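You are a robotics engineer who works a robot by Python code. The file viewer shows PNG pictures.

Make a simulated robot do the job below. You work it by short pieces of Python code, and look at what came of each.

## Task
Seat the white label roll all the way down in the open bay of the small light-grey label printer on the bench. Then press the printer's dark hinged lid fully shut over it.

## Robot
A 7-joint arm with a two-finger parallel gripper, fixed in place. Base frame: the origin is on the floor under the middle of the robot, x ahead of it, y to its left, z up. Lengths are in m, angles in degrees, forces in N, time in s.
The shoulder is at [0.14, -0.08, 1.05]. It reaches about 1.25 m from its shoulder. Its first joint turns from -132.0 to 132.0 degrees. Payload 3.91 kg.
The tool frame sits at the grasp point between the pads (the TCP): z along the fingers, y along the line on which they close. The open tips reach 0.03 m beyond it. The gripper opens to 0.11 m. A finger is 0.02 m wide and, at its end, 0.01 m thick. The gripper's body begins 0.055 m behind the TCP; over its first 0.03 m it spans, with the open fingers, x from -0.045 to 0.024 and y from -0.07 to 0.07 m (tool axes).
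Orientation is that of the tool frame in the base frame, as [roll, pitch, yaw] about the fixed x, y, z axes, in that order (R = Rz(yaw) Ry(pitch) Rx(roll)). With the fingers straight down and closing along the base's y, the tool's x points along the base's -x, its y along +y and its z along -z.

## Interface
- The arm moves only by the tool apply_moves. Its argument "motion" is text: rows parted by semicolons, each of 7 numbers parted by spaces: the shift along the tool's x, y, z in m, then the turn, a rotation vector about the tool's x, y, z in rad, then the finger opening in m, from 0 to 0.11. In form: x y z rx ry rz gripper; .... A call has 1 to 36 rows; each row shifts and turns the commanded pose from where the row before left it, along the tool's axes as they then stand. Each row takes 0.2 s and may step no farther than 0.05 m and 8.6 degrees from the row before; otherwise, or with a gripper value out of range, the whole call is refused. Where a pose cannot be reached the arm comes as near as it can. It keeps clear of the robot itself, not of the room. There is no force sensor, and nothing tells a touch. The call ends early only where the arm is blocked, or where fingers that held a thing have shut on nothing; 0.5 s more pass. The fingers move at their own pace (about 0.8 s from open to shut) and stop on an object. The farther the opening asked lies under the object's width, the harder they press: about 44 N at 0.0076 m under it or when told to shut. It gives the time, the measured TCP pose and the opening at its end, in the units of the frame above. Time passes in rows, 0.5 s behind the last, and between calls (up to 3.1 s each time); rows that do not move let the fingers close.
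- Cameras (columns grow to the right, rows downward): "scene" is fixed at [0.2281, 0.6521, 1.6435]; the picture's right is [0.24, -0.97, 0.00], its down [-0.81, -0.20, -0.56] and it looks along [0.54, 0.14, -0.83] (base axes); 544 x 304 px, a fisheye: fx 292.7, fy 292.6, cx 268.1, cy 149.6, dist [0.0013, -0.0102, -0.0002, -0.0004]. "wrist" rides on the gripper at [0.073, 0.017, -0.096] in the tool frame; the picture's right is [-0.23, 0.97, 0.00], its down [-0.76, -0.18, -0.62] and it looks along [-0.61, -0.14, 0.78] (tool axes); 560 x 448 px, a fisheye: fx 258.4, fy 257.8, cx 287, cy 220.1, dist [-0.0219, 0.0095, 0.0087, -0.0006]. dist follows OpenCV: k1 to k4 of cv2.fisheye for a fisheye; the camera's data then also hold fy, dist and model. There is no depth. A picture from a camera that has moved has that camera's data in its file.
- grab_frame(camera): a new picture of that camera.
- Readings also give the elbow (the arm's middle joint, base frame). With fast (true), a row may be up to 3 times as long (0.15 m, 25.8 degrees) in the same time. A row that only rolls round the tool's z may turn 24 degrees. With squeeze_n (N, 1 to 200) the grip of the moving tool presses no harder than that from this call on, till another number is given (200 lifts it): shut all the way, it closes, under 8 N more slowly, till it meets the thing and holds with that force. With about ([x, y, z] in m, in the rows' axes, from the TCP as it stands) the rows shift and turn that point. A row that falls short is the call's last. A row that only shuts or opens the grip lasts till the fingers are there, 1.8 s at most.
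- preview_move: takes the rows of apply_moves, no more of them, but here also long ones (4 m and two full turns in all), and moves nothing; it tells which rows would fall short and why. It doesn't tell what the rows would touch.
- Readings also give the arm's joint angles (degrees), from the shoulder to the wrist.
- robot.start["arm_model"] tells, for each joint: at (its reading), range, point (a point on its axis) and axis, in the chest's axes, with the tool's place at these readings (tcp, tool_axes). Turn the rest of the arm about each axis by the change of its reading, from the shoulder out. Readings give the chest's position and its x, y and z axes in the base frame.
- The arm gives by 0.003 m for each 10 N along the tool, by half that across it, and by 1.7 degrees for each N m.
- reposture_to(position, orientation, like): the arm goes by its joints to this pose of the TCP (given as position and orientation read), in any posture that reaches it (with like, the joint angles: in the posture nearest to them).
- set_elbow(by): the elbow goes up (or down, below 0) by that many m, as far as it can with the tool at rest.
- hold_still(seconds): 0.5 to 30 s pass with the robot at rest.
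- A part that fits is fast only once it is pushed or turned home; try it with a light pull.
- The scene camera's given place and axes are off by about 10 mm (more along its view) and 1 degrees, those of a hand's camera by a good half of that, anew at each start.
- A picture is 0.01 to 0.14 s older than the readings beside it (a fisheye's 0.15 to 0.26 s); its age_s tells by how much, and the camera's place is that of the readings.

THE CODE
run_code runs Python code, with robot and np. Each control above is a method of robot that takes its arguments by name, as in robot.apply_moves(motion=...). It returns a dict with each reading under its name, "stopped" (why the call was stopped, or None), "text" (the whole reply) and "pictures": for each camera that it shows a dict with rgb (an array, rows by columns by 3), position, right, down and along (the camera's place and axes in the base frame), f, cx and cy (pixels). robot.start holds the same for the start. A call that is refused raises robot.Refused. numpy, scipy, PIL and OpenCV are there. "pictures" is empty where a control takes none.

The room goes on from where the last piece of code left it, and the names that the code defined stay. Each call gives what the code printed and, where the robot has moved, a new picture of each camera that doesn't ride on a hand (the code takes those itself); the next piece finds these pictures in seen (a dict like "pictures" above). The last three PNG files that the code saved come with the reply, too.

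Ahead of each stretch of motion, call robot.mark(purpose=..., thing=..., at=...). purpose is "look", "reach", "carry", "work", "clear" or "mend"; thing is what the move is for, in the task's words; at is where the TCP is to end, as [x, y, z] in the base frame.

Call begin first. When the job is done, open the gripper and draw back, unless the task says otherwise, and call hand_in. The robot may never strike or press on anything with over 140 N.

Request:
begin()

```text
The code runs in /workdir/runs/start0.
t: 0.0
position: [0.4497, 0.3419, 1.1686]
orientation: [-180.0, 0.1, -179.9]
finger_gap: 0.11
joint angles: [-53.4, 2.8, 0.3, 117.7, 0.0, 59.5, 53.7]
elbow: [0.1825, -0.0236, 1.5876]
chest position: [0.1402, -0.0002, 1.0493]
chest axes: [[1.0, 0.0, 0.0], [0.0, 1.0, 0.0], [0.0, 0.0, 1.0]]
at 0 s; pictures: scene
```

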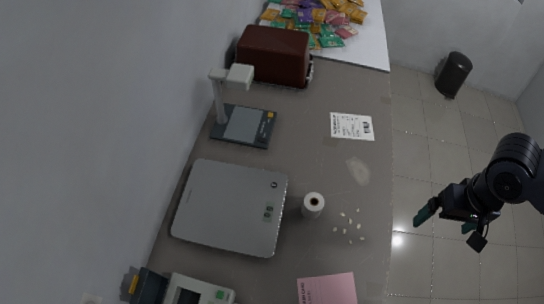

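```python
from PIL import Image
import cv2
print(robot.start.keys())
print(robot.start['arm_model'])
s=robot.grab_frame(camera='scene'); w=robot.grab_frame(camera='wrist')
print(s.keys())
S=s['pictures']['scene'];W=w['pictures']['wrist']
for p in (S,W): print({k:v for k,v in p.items() if k!='rgb'})
Image.fromarray(S['rgb']).resize((1632,912),Image.LANCZOS).save('s.png')
Image.fromarray(W['rgb']).resize((1120,896),Image.LANCZOS).save('w.png')
```

```text
dict_keys(['stopped', 'text', 't', 'position', 'orientation', 'finger_gap', 'joint angles', 'elbow', 'chest position', 'chest axes', 'pictures', 'arm_model'])
{'at': [-53.43, 2.82, 0.26, 117.66, -0.02, 59.52, 53.69], 'range': [[-129.0, 129.0], [-84.0, 118.0], [-147.0, 147.0], [2.0, 147.0], [-164.0, 164.0], [-115.0, 115.0], [-172.0, 172.0]], 'point': [[0.0, -0.08, -0.1698], [0.0, -0.08, 0.0002], [0.0047, -0.0736, 0.1622], [0.0422, -0.0228, 0.5381], [0.1371, 0.1064, 0.4955], [0.3103, 0.3421, 0.3233], [0.3103, 0.3421, 0.2533]], 'axis': [[0.0, 0.0, -1.0], [-0.8031, 0.5958, 0.0], [0.0293, 0.0395, 0.9988], [-0.8058, 0.5922, 0.0002], [0.5103, 0.6945, -0.5073], [-0.8059, 0.5921, -0.0001], [0.0001, 0.0, -1.0]], 'slides': [False, False, False, False, False, False, False], 'tcp': [0.3103, 0.3421, 0.1183], 'tool_axes': [[-1.0, 0.0, -0.0001], [0.0, 1.0, 0.0], [0.0001, 0.0, -1.0]]}
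dict_keys(['stopped', 'text', 'taken', 'pictures'])
{'position': array([0.2281, 0.6521, 1.6435]), 'right': array([ 0.2418, -0.9703,  0.    ]), 'down': array([-0.8051, -0.2006, -0.5582]), 'along': array([ 0.5417,  0.135 , -0.8297]), 'f': 292.7, 'cx': 268.1, 'cy': 149.6, 'fy': 292.6, 'dist': array([ 0.0013, -0.0102, -0.0002, -0.0004]), 'model': 'fisheye', 'age_s': 0.244}
{'position': array([0.3793, 0.3599, 1.2636]), 'right': array([ 2.267e-01,  9.740e-01, -6.000e-04]), 'down': array([ 0.7621, -0.177 ,  0.6228]), 'along': array([ 0.6064, -0.1416, -0.7824]), 'f': 258.4, 'cx': 287.0, 'cy': 220.1, 'fy': 257.8, 'dist': array([-0.0219,  0.0095,  0.0087, -0.0006]), 'model': 'fisheye', 'age_s': 0.202}
at 0 s; pictures: s.png, w.png
```

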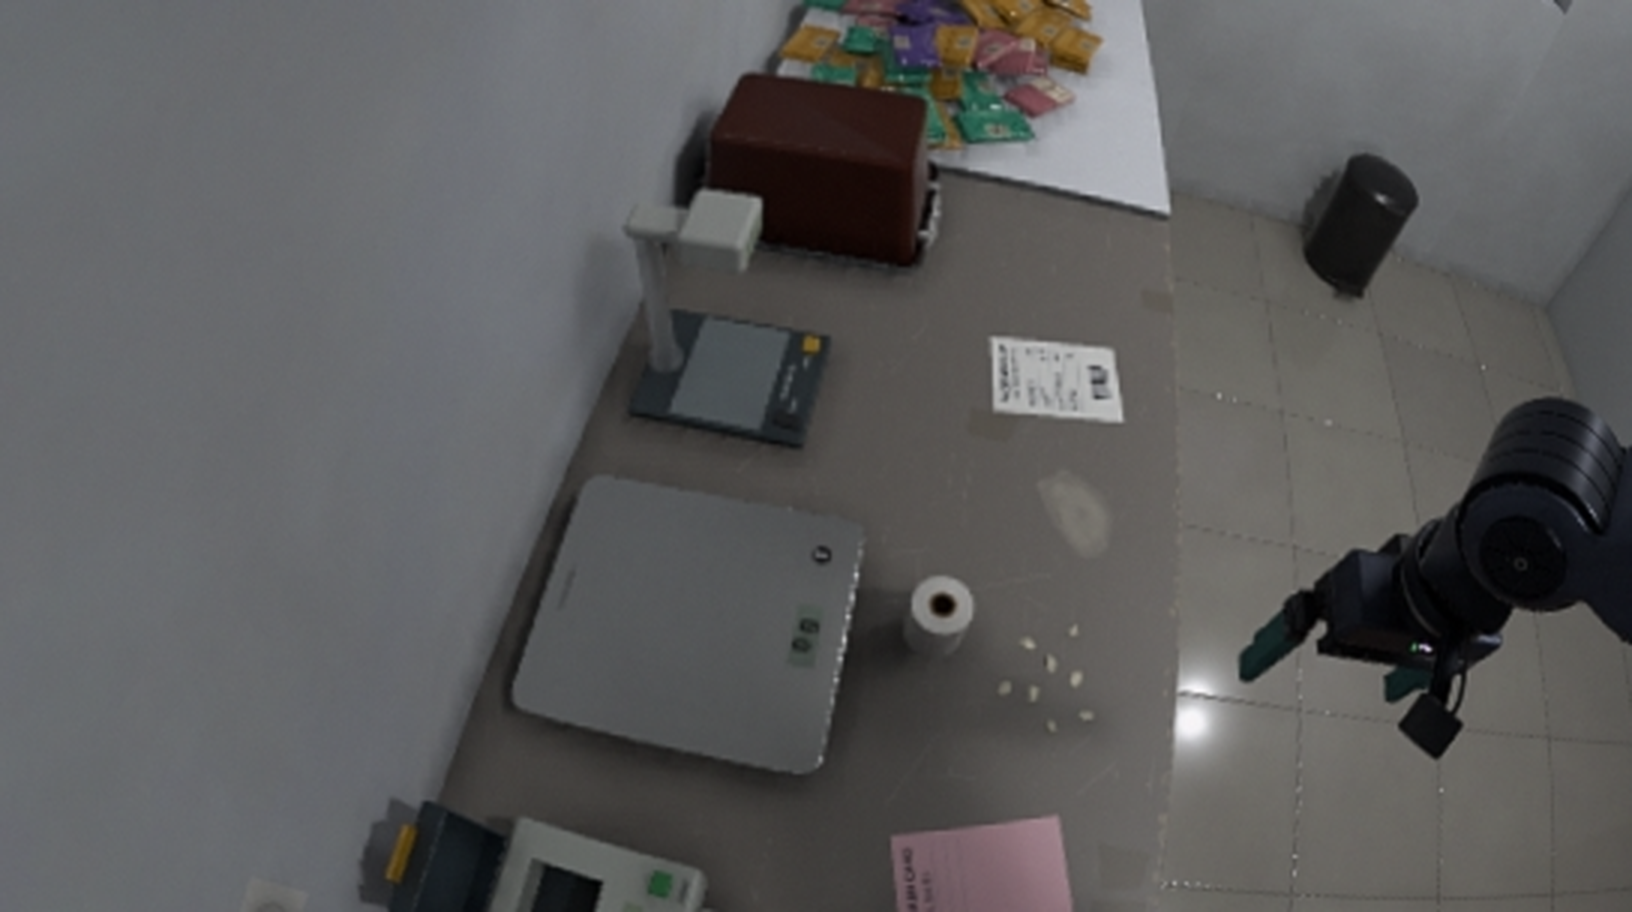

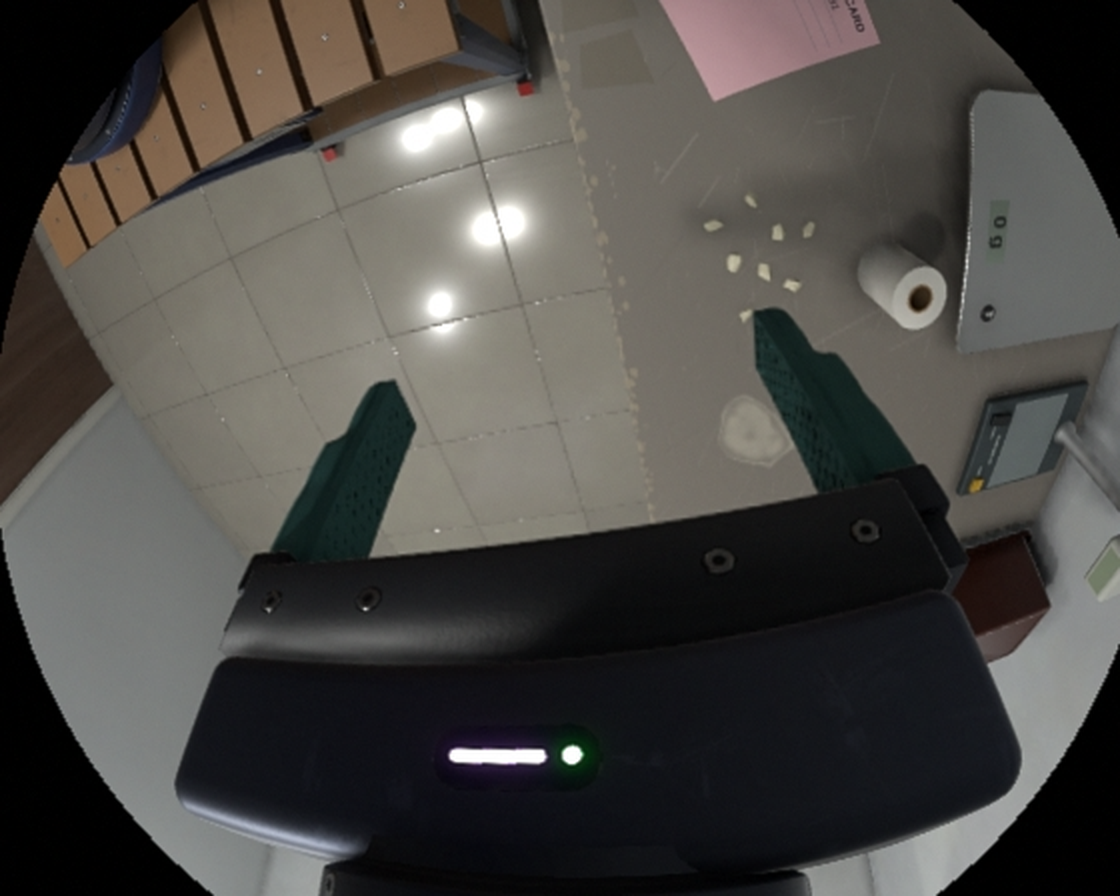

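```python
from scipy.spatial.transform import Rotation as Rot
from scipy.optimize import least_squares
def ray(p,u,v):
    x=(u-p['cx'])/p['f'];y=(v-p['cy'])/p['fy'];td=np.hypot(x,y);k=p['dist'];t=td
    for i in range(20):
        t=t-(t*(1+k[0]*t**2+k[1]*t**4+k[2]*t**6+k[3]*t**8)-td)/(1+3*k[0]*t**2+5*k[1]*t**4+7*k[2]*t**6+9*k[3]*t**8)
    s=np.sin(t)/max(td,1e-9)
    d=x*s*p['right']+y*s*p['down']+np.cos(t)*p['along']
    return d/np.linalg.norm(d)
def proj(p,X):
    d=np.asarray(X,float)-p['position'];x=d@p['right'];y=d@p['down'];z=d@p['along'];r=np.hypot(x,y);t=np.arctan2(r,z);k=p['dist']
    td=t*(1+k[0]*t**2+k[1]*t**4+k[2]*t**6+k[3]*t**8)
    return np.stack([p['cx']+p['f']*x/r*td,p['cy']+p['fy']*y/r*td],-1)
def tri(obs):
    A=np.zeros((3,3));b=np.zeros(3)
    for p,u,v in obs:
        d=ray(p,u,v);M=np.eye(3)-np.outer(d,d);A+=M;b+=M@p['position']
    X=np.linalg.solve(A,b)
    return X,[np.round(proj(p,X)-[u,v],1) for p,u,v in obs]
def onz(p,u,v,z):
    d=ray(p,u,v);return p['position']+d*(z-p['position'][2])/d[2]
def crop(p,box,sc,name,gain=1.0,gamma=1.0):
    x0,y0,x1,y1=box
    a=p['rgb'][y0:y1,x0:x1].astype(float)/255
    a=np.clip((a*gain)**gamma,0,1)
    im=cv2.resize((a*255).astype(np.uint8),None,fx=sc,fy=sc,interpolation=cv2.INTER_CUBIC)
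    step=10 if sc>=6 else 20
    for x in range((x0//step+1)*step,x1,step):
        X=int((x-x0+.5)*sc);cv2.line(im,(X,0),(X,8),(255,255,0),1);cv2.putText(im,str(x),(X-12,20),0,0.38,(255,255,0),1)
    for y in range((y0//step+1)*step,y1,step):
        Y=int((y-y0+.5)*sc);cv2.line(im,(0,Y),(8,Y),(255,255,0),1);cv2.putText(im,str(y),(10,Y+4),0,0.38,(255,255,0),1)
    Image.fromarray(im).save(name);return im
def avg(cam,n=6):
    ps=[robot.grab_frame(camera=cam)['pictures'][cam] for i in range(n)]
    p=dict(ps[-1]);p['rgb']=np.mean([q['rgb'].astype(float) for q in ps],0).round().astype(np.uint8);return p
S0=avg('scene');W0=avg('wrist')
print(np.abs(S0['rgb'].astype(int)-S['rgb']).mean())
f3=lambda u,v:((u+.5)/3-.5,(v+.5)/3-.5)
f2=lambda u,v:((u+.5)/2-.5,(v+.5)/2-.5)
for n,a,b in [('rolltop',(942,604),(920,298)),('pink1',(1059,816),(714,100)),('pink2',(891,836),(879,42)),('btn',(822,554),(988,313)),('yellow',(812,344),(976,485)),('crumb',(1086,716),(712,226)),('crumb2',(1004,688),(809,229)),('crumb3',(1027,643),(792,285))]:
    print(n,tri([(S0,*f3(*a)),(W0,*f2(*b))]))
crop(S0,(110,250,250,304),10,'a.png',1.4)
crop(S0,(285,180,345,235),14,'b.png',1.4)
crop(W0,(415,105,490,175),12,'c.png',1.4)
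```

```text
0.6215795117389061
rolltop (array([0.56527031, 0.60966317, 0.92018234]), [array([-0.2,  0.6]), array([0.1, 1.1])])
pink1 (array([0.40302921, 0.4616387 , 0.86639879]), [array([0.2, 1.5]), array([1.5, 2.4])])
pink2 (array([0.35843327, 0.60764027, 0.86617767]), [array([0.1, 0.9]), array([0.7, 1.4])])
btn (array([0.60938716, 0.73065261, 0.88300118]), [array([-0.1,  0.2]), array([0. , 0.3])])
yellow (array([0.88037407, 0.80552975, 0.87103374]), [array([ 0.3, -0.5]), array([ 0.2, -0.7])])
crumb (array([0.50847797, 0.44673488, 0.85187845]), [array([-0.1,  1.3]), array([0.7, 2.1])])
crumb2 (array([0.51994119, 0.53177755, 0.85659676]), [array([-0.2,  1.1]), array([0.5, 1.8])])
crumb3 (array([0.57365542, 0.51529386, 0.84991852]), [array([-0.3,  1. ]), array([0.3, 1.7])])
at 0 s; pictures: a.png, b.png, c.png
```

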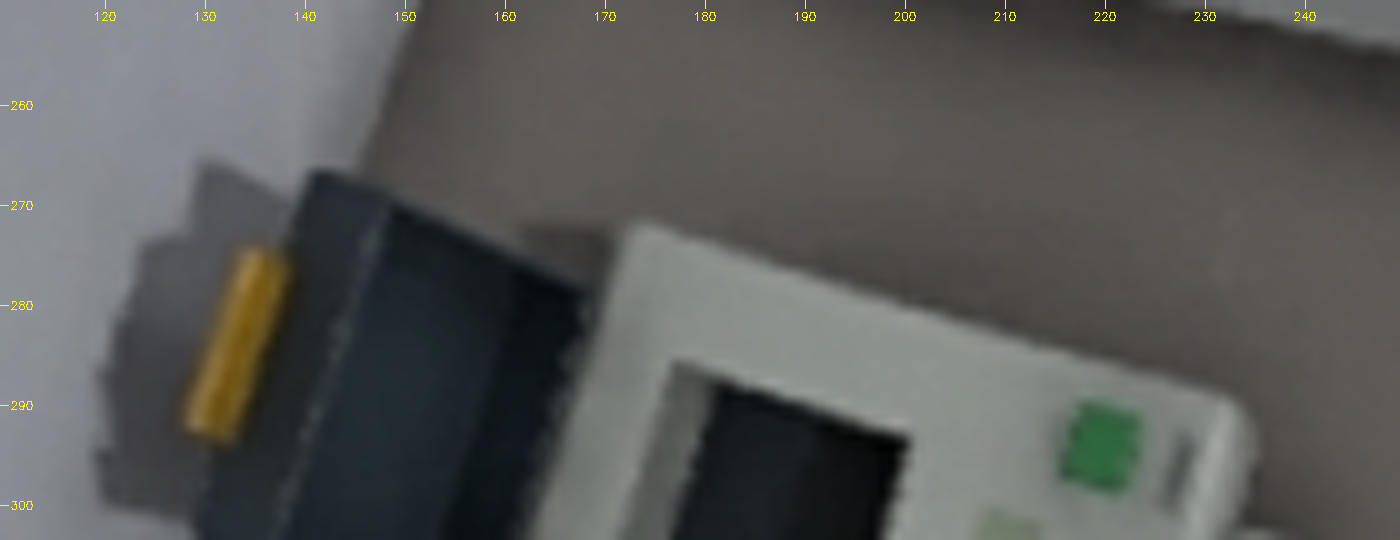

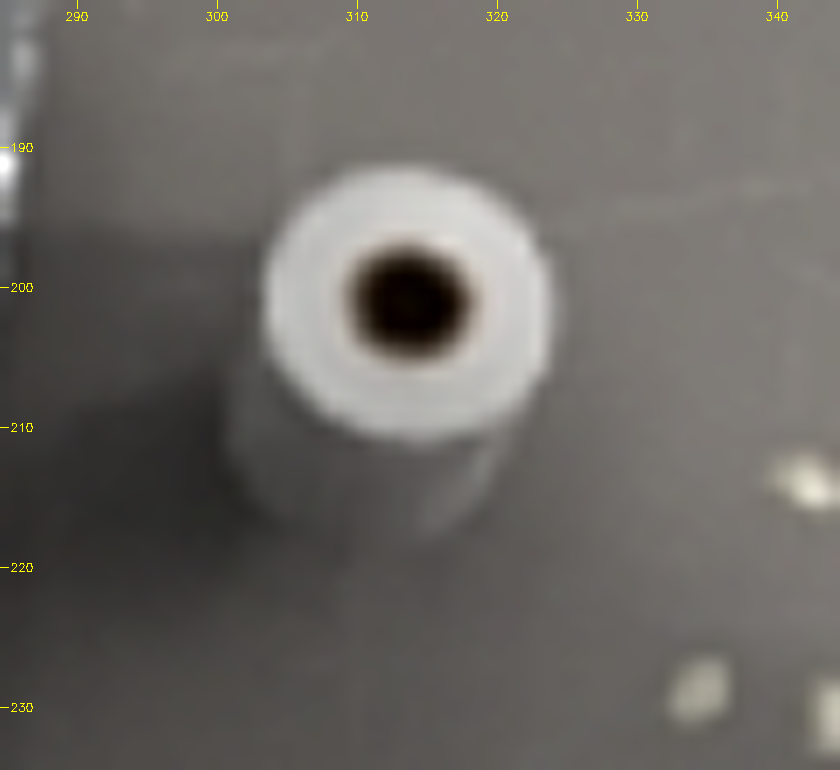

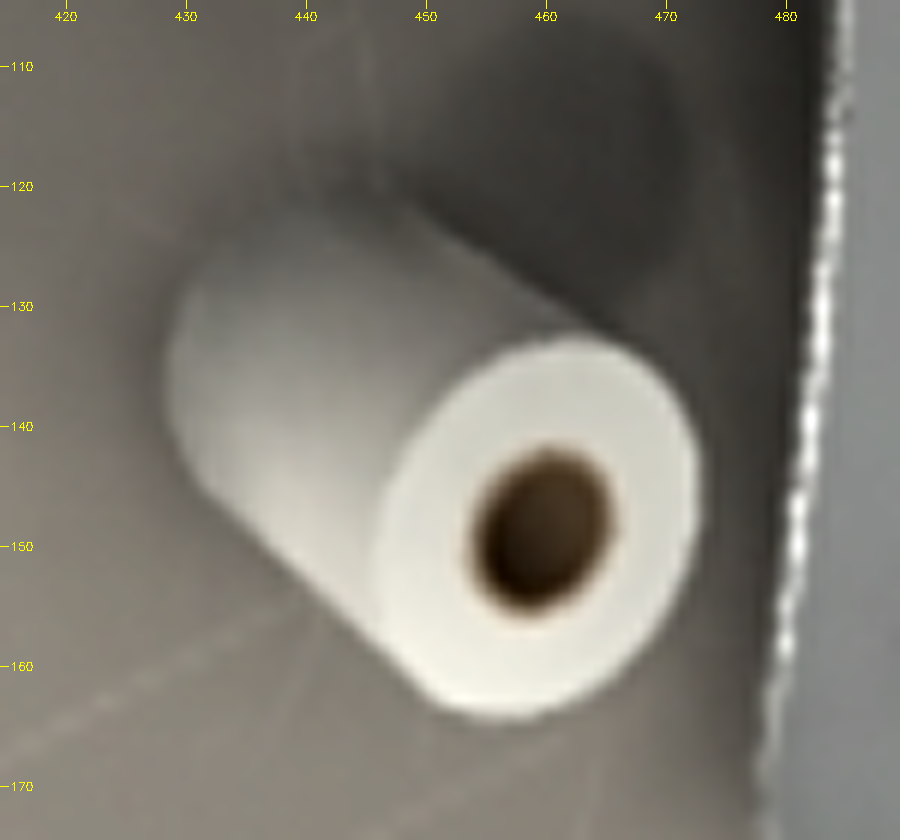

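```python
for z in (0.92,0.94,0.96):
    print(z)
    for n,uv in [('body back corner',(172.5,271.3)),('front corner',(233,289)),('bay back',(177,285.3)),('bay front',(200.5,293.3)),('baydark',(181.5,287.5)),('btn',(219.6,294)),('lid hinge',(168,278.5)),('bayb2',(171.3,303)),('bayf2',(197.7,303)),('back2',(162,303))]:
        print('  ',n,onz(S0,*uv,z).round(4))
for z in (1.0,1.03,1.06):
    print(z,[onz(S0,*uv,z).round(3) for uv in [(141,266.5),(148.5,270),(135.5,274.5),(130.5,293)]])
for uv in [(303.3,201),(324,201),(313,191.3),(314,211)]: print(onz(S0,*uv,0.92))
crop(W0,(280,0,560,200),5,'a.png',1.3)
```

```text
0.92
   body back corner [0.2842 0.9139 0.92  ]
   front corner [0.2877 0.754  0.92  ]
   bay back [0.2535 0.8905 0.92  ]
   bay front [0.2536 0.8272 0.92  ]
   baydark [0.2521 0.8776 0.92  ]
   btn [0.2662 0.7817 0.92  ]
   lid hinge [0.2623 0.9189 0.92  ]
   bayb2 [0.2051 0.89   0.92  ]
   bayf2 [0.2278 0.8266 0.92  ]
   back2 [0.1963 0.9129 0.92  ]
0.94
   body back corner [0.2826 0.9067 0.94  ]
   front corner [0.2861 0.7512 0.94  ]
   bay back [0.2528 0.884  0.94  ]
   bay front [0.2529 0.8224 0.94  ]
   baydark [0.2514 0.8714 0.94  ]
   btn [0.2652 0.7782 0.94  ]
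   lid hinge [0.2613 0.9115 0.94  ]
   bayb2 [0.2057 0.8834 0.94  ]
   bayf2 [0.2278 0.8217 0.94  ]
   back2 [0.1972 0.9057 0.94  ]
0.96
   body back corner [0.2811 0.8994 0.96  ]
   front corner [0.2844 0.7484 0.96  ]
   bay back [0.2521 0.8774 0.96  ]
   bay front [0.2521 0.8176 0.96  ]
   baydark [0.2507 0.8652 0.96  ]
   btn [0.2641 0.7746 0.96  ]
   lid hinge [0.2604 0.9042 0.96  ]
   bayb2 [0.2064 0.8768 0.96  ]
   bayf2 [0.2278 0.8169 0.96  ]
   back2 [0.1981 0.8985 0.96  ]
1.0 [array([0.262, 0.963, 1.   ]), array([0.261, 0.942, 1.   ]), array([0.239, 0.969, 1.   ]), array([0.193, 0.965, 1.   ])]
1.03 [array([0.26 , 0.948, 1.03 ]), array([0.259, 0.928, 1.03 ]), array([0.238, 0.954, 1.03 ]), array([0.194, 0.95 , 1.03 ])]
1.06 [array([0.259, 0.934, 1.06 ]), array([0.258, 0.915, 1.06 ]), array([0.238, 0.939, 1.06 ]), array([0.196, 0.936, 1.06 ])]
[0.56103857 0.6371061  0.92      ]
[0.57370768 0.58159921 0.92      ]
[0.59595688 0.61628837 0.92      ]
[0.53865364 0.60347983 0.92      ]
at 0 s; pictures: a.png
```

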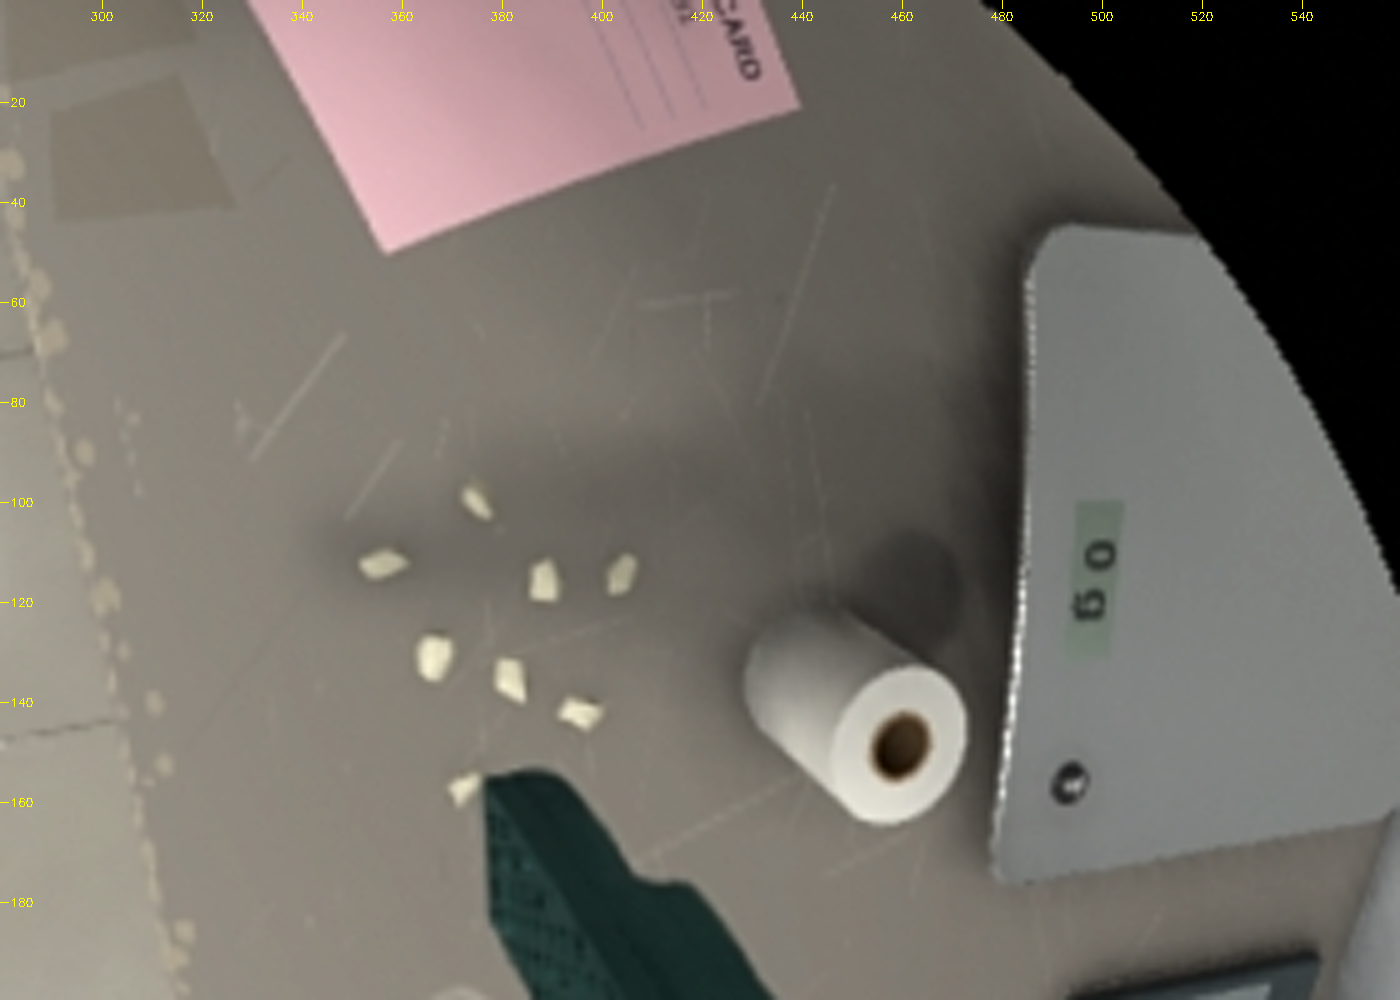

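```python
AM=robot.start['arm_model'];CH=np.array(robot.start['chest position'])
def fk(q,allp=False):
    R=np.eye(3);t=np.zeros(3);pts=[]
    for i in range(7):
        a=np.array(AM['axis'][i]);a=a/np.linalg.norm(a);p=np.array(AM['point'][i])
        pts.append(R@p+t+CH)
        Ri=Rot.from_rotvec(a*np.radians(q[i]-AM['at'][i])).as_matrix()
        t=R@(p-Ri@p)+t;R=R@Ri
    P=R@np.array(AM['tcp'])+t+CH;RR=R@np.array(AM['tool_axes']).T
    return (P,RR,pts) if allp else (P,RR)
lo=np.array(AM['range'])[:,0];hi=np.array(AM['range'])[:,1]
def ik(P,R,q0):
    q0=np.array(q0,float)
    def f(q):
        p,r=fk(q);return np.r_[(p-P)*1000,Rot.from_matrix(r@R.T).as_rotvec()*300,(q-q0)*0.01]
    s=least_squares(f,np.clip(q0,lo+.01,hi-.01),bounds=(lo,hi));return s.x,np.linalg.norm(s.fun[:6])
def Rside(az,tilt):
    a=np.radians(az);t=np.radians(tilt);h=np.array([np.cos(a),np.sin(a),0]);u=np.array([0,0,1.])
    z=np.cos(t)*h-np.sin(t)*u;x=np.sin(t)*h+np.cos(t)*u
    return np.stack([x,np.cross(z,x),z],1)
def pose(r): return np.array(r['position']),Rot.from_euler('xyz',r['orientation'],degrees=True).as_matrix()
def rows_from(poses,P0,R0):
    out=[]
    for P,R,g in poses:
        d=R0.T@(P-P0);rv=Rot.from_matrix(R0.T@R).as_rotvec()
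        out.append(' '.join('%.5f'%v for v in [*d,*rv,g]));P0,R0=P,R
    return '; '.join(out)
def seg(P0,R0,P1,R1,g0,g1=None,n=None,v=0.03,w=7,ease=True):
    g1=g0 if g1 is None else g1
    P1=np.array(P1,float)
    rv=Rot.from_matrix(R0.T@R1).as_rotvec()
    if n is None: n=max(1,int(np.ceil(max(np.linalg.norm(P1-P0)/v,np.degrees(np.linalg.norm(rv))/w)*(1.2 if ease else 1))))
    out=[]
    for i in range(1,n+1):
        s=i/n
        if ease: s=0.6*s+0.4*(3*s*s-2*s**3)
        out.append((P0+(P1-P0)*s,R0@Rot.from_rotvec(rv*s).as_matrix(),g0+(g1-g0)*s))
    return out
P0,R0=pose(robot.start);q0=robot.start['joint angles']
roll=np.array([0.565,0.61,0.89])
for az in (100,115,130,145,160,180):
    R=Rside(az,25);P=roll-0.022*R[:,2]
    q=q0
    for p,r,g in seg(P0,R0,P,R,0.11): q,e=ik(p,r,q)
    print(az,q.round(0),round(e,2),np.degrees(Rot.from_matrix(R0.T@R).magnitude()).round(0))
    Rp=Rside(180,115);Pp=np.array([0.216,0.853,0.95])-0.022*Rp[:,2]
    for p,r,g in seg(P,R,Pp,Rp,0.11): q,e=ik(p,r,q)
    print('   place',q.round(0),round(e,2))
    print(robot.preview_move(motion=rows_from([(P-0.08*R[:,2],R,.11),(P,R,.11),(P+[0,0,.12],R,.11),(Pp+[0,0,.08],Rp,.11),(Pp,Rp,.11)],P0,R0))['text'])
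```

```text
100 [-33.  45.  17. 110. 109.  42.  23.] 0.0 100.0
   place [-109.   59.  -37.   62.    7.   65.   85.] 0.0
every row is in reach
115 [-32.  48.  17. 103.  85.  49.  35.] 0.0 89.0
   place [-107.   58.  -33.   62.    3.   64.   87.] 0.0
every row is in reach
130 [-34.  51.  14.  94.  69.  60.  42.] 0.0 80.0
   place [-105.   57.  -29.   62.   -1.   64.   89.] 0.0
every row is in reach
145 [-36.  55.  13.  85.  57.  72.  45.] 0.0 73.0
   place [-104.   57.  -27.   62.   -3.   64.   90.] 0.0
every row is in reach
160 [-38.  59.  12.  75.  47.  84.  45.] 0.0 68.0
   place [-103.   56.  -25.   62.   -5.   64.   91.] 0.0
every row is in reach
180 [-42.  65.  12.  62.  35. 100.  43.] 0.0 65.0
   place [-102.   56.  -22.   62.   -7.   65.   92.] 0.0
every row is in reach
at 0 s; pictures: scene
```

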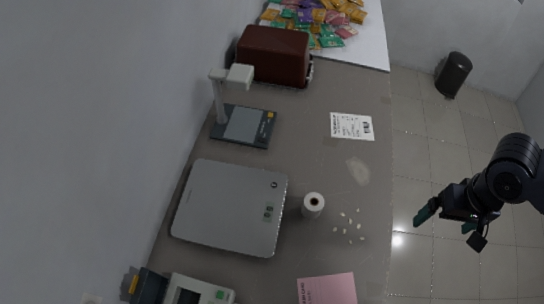

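```python
cur={'P':P0,'R':R0,'g':0.11,'r':robot.start}
def go(poses,**kw):
    r=robot.apply_moves(motion=rows_from(poses,cur['P'],cur['R']),**kw)
    Pm,Rm=pose(r);P,R,g=poses[-1]
    print('t',r['t'],'stopped',r['stopped'],'pos',r['position'],'ori',r['orientation'],'gap',r['finger_gap'],'q',r['joint angles'])
    print('  err mm',((Pm-P)*1000).round(1),'deg',np.degrees(Rot.from_matrix(Rm@R.T).as_rotvec()).round(2))
    if r['stopped']: print(r['text'])
    cur.update(P=P,R=R,g=g,r=r);return r
def look(n=6):
    w=avg('wrist',n);w['tool']=pose(cur['r']);return w
W0['tool']=(P0,R0)
Rg=Rside(130,25)
P1=np.array([0.535,0.50,1.14])
robot.mark(purpose='reach',thing='white label roll',at=P1.tolist())
r=go(seg(P0,R0,P1,Rg,0.11,0.09,w=7.5))
print(r['text'],r['pictures'].keys())
W1=look();S1=avg('scene')
crop(W1,(0,0,560,448),2,'a.png',1.2)
u,v=proj(W1,[0.216,0.85,0.94]);print(u,v)
crop(W1,(int(u)-70,max(0,int(v)-60),int(u)+70,int(v)+60),9,'b.png',1.3,0.8)
```

```text
t 3.1 stopped None pos [0.5352, 0.4992, 1.1391] ori [-179.8, -65.0, 129.7] gap 0.0911 q [-37.3, 25.1, 3.9, 106.0, 69.8, 72.2, 52.4]
  err mm [ 0.2 -0.8 -0.9] deg [-0.05  0.06 -0.12]
t: 3.1
position: [0.5352, 0.4992, 1.1391]
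orientation: [-179.8, -65.0, 129.7]
finger_gap: 0.0911
joint angles: [-37.3, 25.1, 3.9, 106.0, 69.8, 72.2, 52.4]
elbow: [0.3523, 0.0877, 1.5191]
joints allow a turn about the tool's z of: [120.0, -230.0]
chest position: [0.1403, -0.0002, 1.0493]
chest axes: [[1.0, 0.0, -0.0001], [0.0, 1.0, 0.0], [0.0001, 0.0, 1.0]] dict_keys([])
276.06620310189555 73.29913435265487
at 3 s; pictures: scene, a.png, b.png
```

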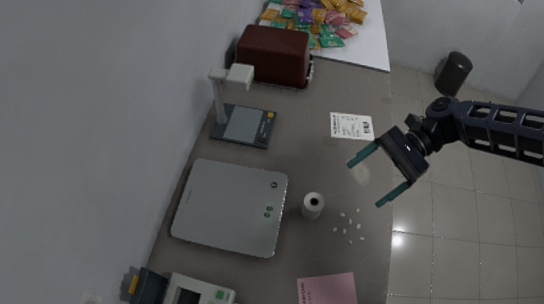

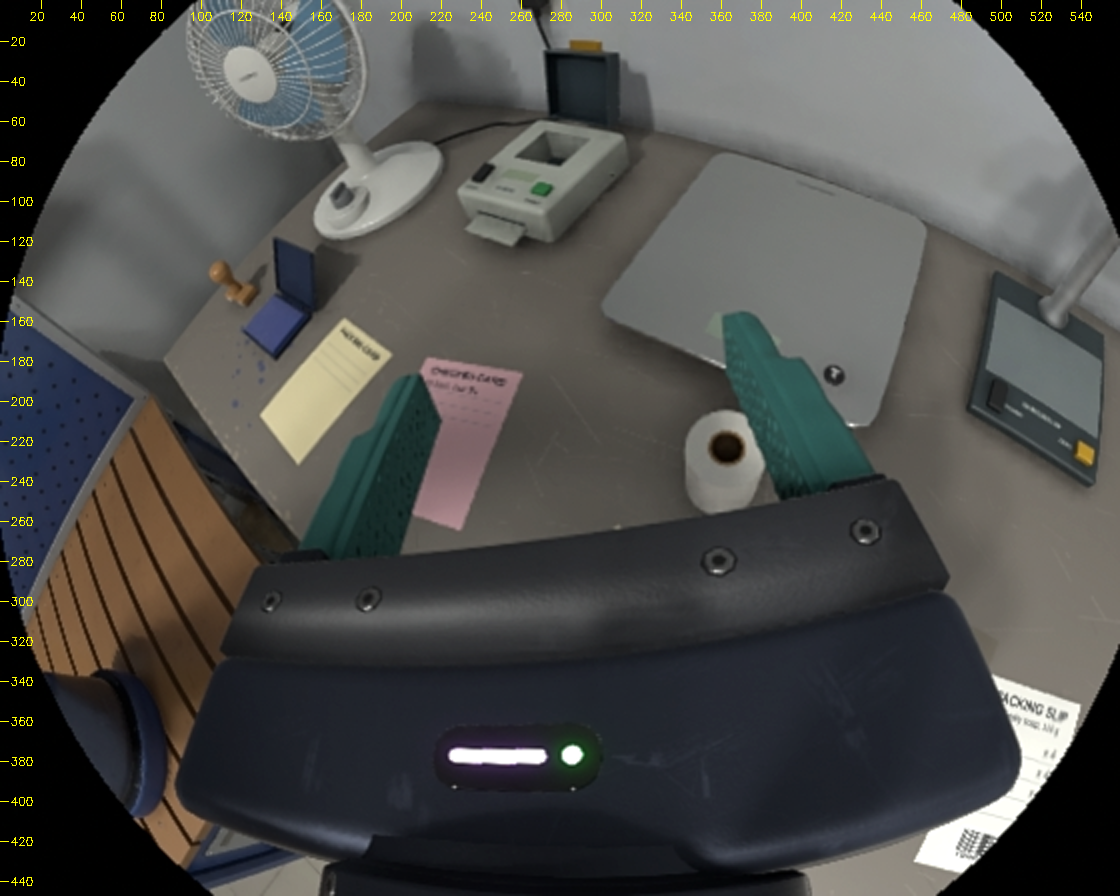

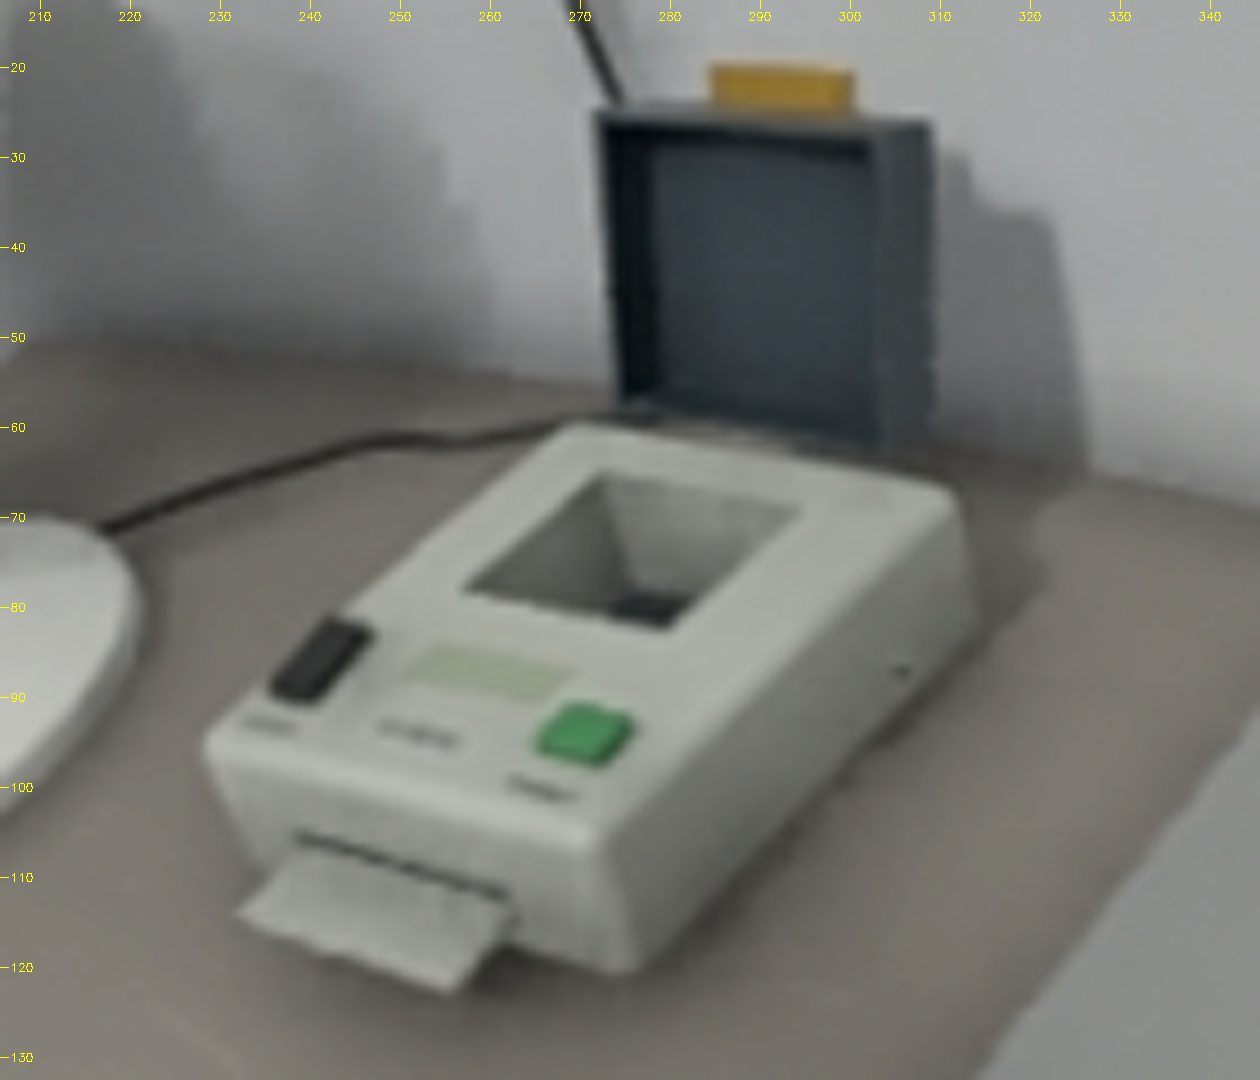

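```python
c1=lambda u,v:(206+(u+.5)/9-.5,13+(v+.5)/9-.5)
for n,a,b in [('bay back R',(177,285.3),(803,508)),('bay front R',(200.5,293.3),(671,632)),('green',(219.6,294),(585,728)),('lid top R rim',(148.5,270),(873,134)),('lid top R back',(141,266.5),(934,120)),('lid hinge R',(168,278.5),(878,455))]:
    print(n,tri([(S0,*a),(W1,*c1(*b))]))
for z in (0.90,0.91,0.92):
    print(z,[onz(W1,*c1(*b),z).round(4) for b in [(803,508),(671,632),(461,592),(601,471)]])
print('roll top',tri([(W0,459.7,148.7),(W1,363.3,223.5)]),tri([(S0,313.7,201),(W1,363.3,223.5)]))
print('pink1',tri([(W0,356.8,50.3),(W1,230.3,264.5)]),'pink2',tri([(W0,439.6,21),(W1,261,186.5)]))
crop(W1,(325,190,405,270),12,'a.png',1.3)
crop(W1,(250,15,320,90),14,'b.png',1.5,0.7)
```

```text
bay back R (array([0.25068821, 0.88111405, 0.94062427]), [array([0.7, 1.1]), array([ 1.2, -0.7])])
bay front R (array([0.25133537, 0.82027797, 0.94063107]), [array([0.6, 0.8]), array([ 1. , -0.5])])
green (array([0.26286256, 0.77411936, 0.94760646]), [array([0.9, 1.1]), array([ 1.4, -0.8])])
lid top R rim (array([0.25871502, 0.92774557, 1.02892722]), [array([0.2, 0.4]), array([ 0.3, -0.2])])
lid top R back (array([0.26045948, 0.95113194, 1.02311052]), [array([0.1, 0.2]), array([ 0.1, -0.1])])
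lid hinge R (array([0.25852054, 0.90694127, 0.94404181]), [array([0.8, 1.4]), array([ 1.4, -0.8])])
0.9 [array([0.2049, 0.9321, 0.9   ]), array([0.2059, 0.8644, 0.9   ]), array([0.129 , 0.8662, 0.9   ]), array([0.1287, 0.9359, 0.9   ])]
0.91 [array([0.2159, 0.9187, 0.91  ]), array([0.2169, 0.853 , 0.91  ]), array([0.1421, 0.8547, 0.91  ]), array([0.1419, 0.9224, 0.91  ])]
0.92 [array([0.2269, 0.9053, 0.92  ]), array([0.2278, 0.8415, 0.92  ]), array([0.1553, 0.8432, 0.92  ]), array([0.155 , 0.9089, 0.92  ])]
roll top (array([0.54271254, 0.58793826, 0.95702162]), [array([ 2.9, -0.7]), array([-0.4,  4. ])]) (array([0.54546685, 0.60381219, 0.95171463]), [array([2.3, 3. ]), array([ 6.9, -3.6])])
pink1 (array([0.39564245, 0.45764645, 0.89981097]), [array([ 4. , -2.1]), array([-0.7,  4.1])]) pink2 (array([0.35646233, 0.59292934, 0.89958388]), [array([ 3.5, -1.1]), array([-0.3,  3.4])])
at 3 s; pictures: a.png, b.png
```

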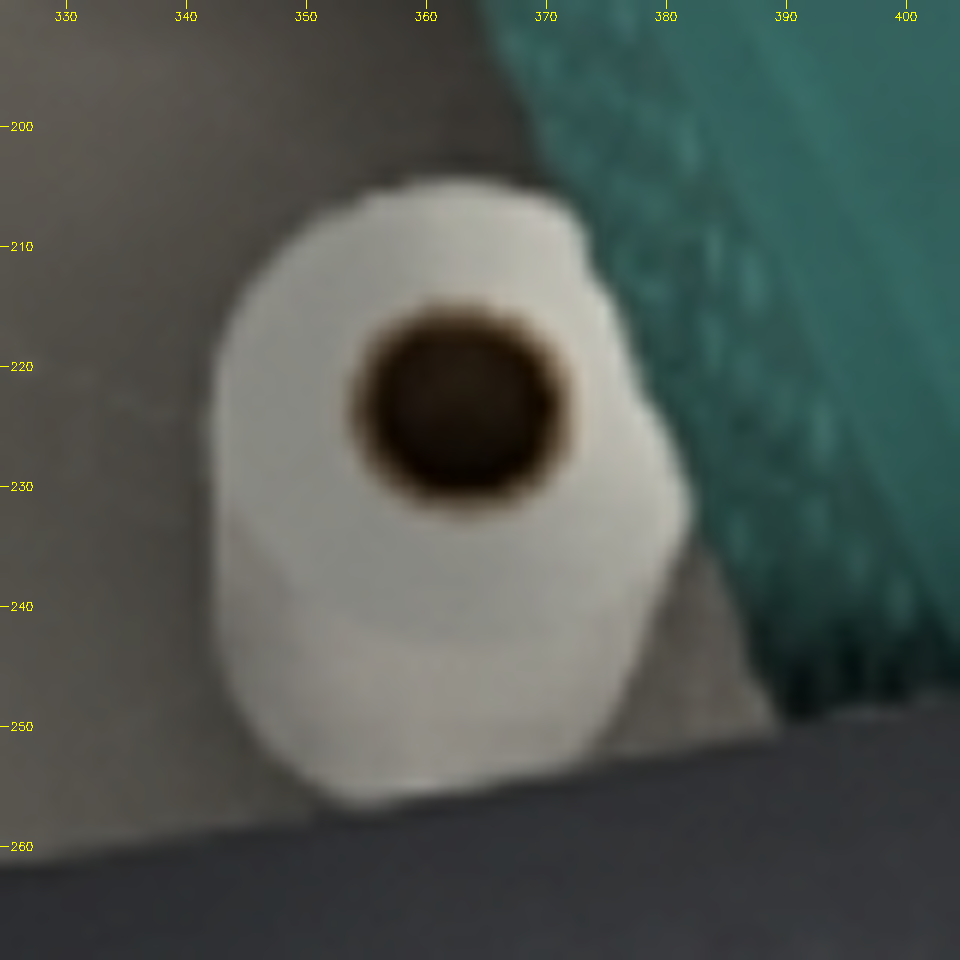

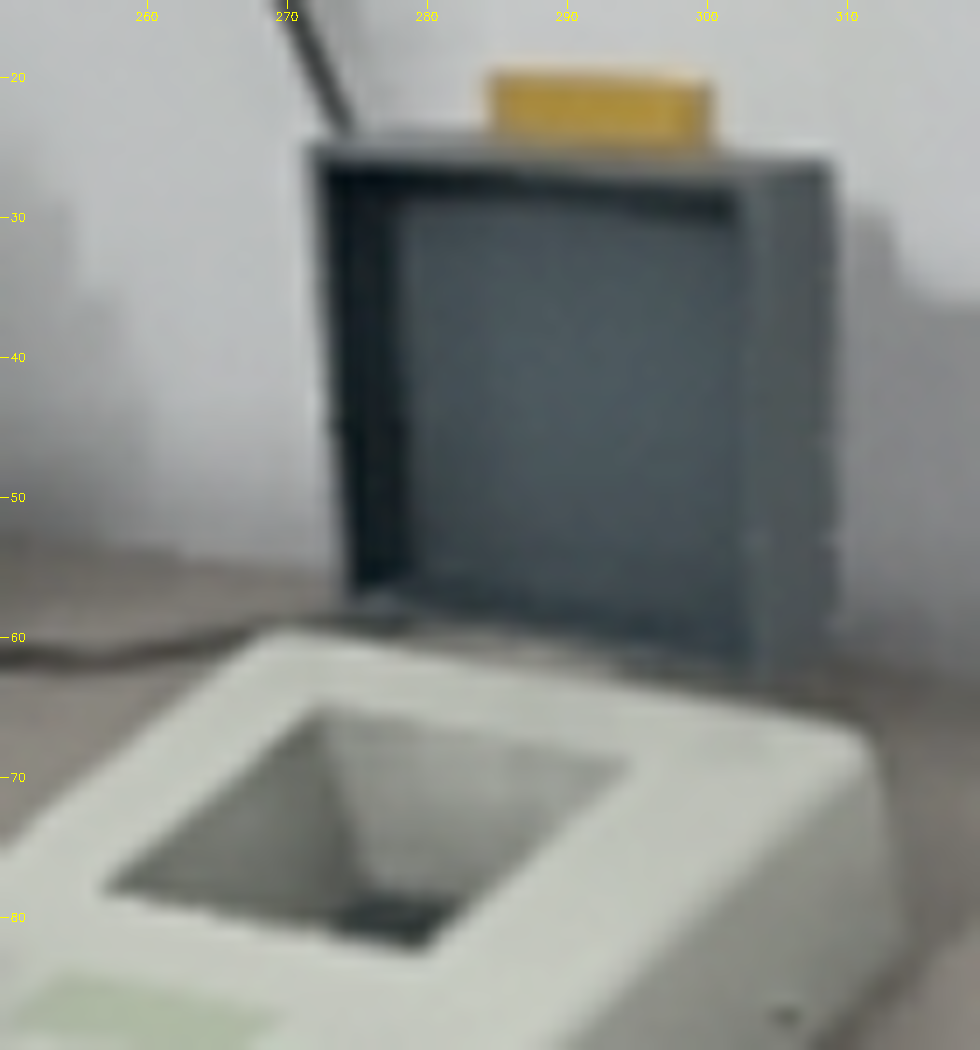

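```python
def tiles(items,name,half=12,sc=10,cols=6,gain=1.4):
    ims=[]
    for lab,p,u,v in items:
        M=np.array([[1/sc,0,u-half],[0,1/sc,v-half]])
        im=cv2.warpAffine(p['rgb'],M,(2*half*sc+1,2*half*sc+1),flags=cv2.INTER_CUBIC|cv2.WARP_INVERSE_MAP)
        im=np.clip(im.astype(float)*min(3,235/np.percentile(im,99.5)),0,255).astype(np.uint8)
        c=half*sc
        for a,b in [((c-14,c),(c-4,c)),((c+4,c),(c+14,c)),((c,c-14),(c,c-4)),((c,c+4),(c,c+14))]: cv2.line(im,a,b,(255,0,0),1)
        cv2.putText(im,'%s %.1f,%.1f'%(lab,u,v),(3,12),0,0.42,(255,255,0),1);ims.append(im)
    while len(ims)%cols: ims.append(np.zeros_like(ims[0]))
    Image.fromarray(np.vstack([np.hstack(ims[i:i+cols]) for i in range(0,len(ims),cols)])).save(name)
V={'S0':S0,'S1':S1,'W0':W0,'W1':W1}
obs={
'rolltop':{'S0':(313.7,201),'W0':(459.7,148.7),'W1':(363,223.6)},
'pink1':{'S0':f3(1059,816),'W0':(356.8,50.5),'W1':(230.3,264.5)},
'pink2':{'S0':f3(891,836),'W0':(439.6,21),'W1':(261,186.5)},
'tare':{'S0':f3(822,554),'W0':(493.6,156.3),'W1':(417,187)},
'yellow':{'S0':f3(812,344),'W0':f2(976,485),'W1':(542.5,226)},
'dev1':{'S0':f3(831,336),'W0':f2(958,494),'W1':f2(1095,484)},
'devp1':{'S0':f3(759,428),'W0':f2(1016,402),'W1':f2(1010,376)},
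'devp2':{'S0':f3(790,331),'W0':f2(996,481),'W1':f2(1097,429)},
'devp3':{'S0':f3(670,413),'W0':f2(1069,392),'W1':f2(1020,307)},
'slip1':{'S0':f3(993,411),'W1':f2(985,676)},
'slip2':{'S0':f3(990,337),'W1':f2(1080,705)},
'slip3':{'S0':f3(1124,422),'W1':f2(915,861)},
'bayBR':{'S0':(177,285.3),'W1':c1(803,508)},
'bayFR':{'S0':(200.5,293.3),'W1':c1(671,632)},
'green':{'S0':(219.6,294),'W1':c1(585,728)},
'lidR':{'S0':(148.5,270),'W1':c1(873,134)},
'lidRb':{'S0':(141,266.5),'W1':c1(934,120)},
}
items=[(k+' '+v,V[v],*uv) for k,o in obs.items() for v,uv in o.items()]
tiles(items[:24],'a.png');tiles(items[24:],'b.png')
crop(S1,(335,100,455,215),9,'c.png',1.8,0.8)
```

```text
at 3 s; pictures: a.png, b.png, c.png
```

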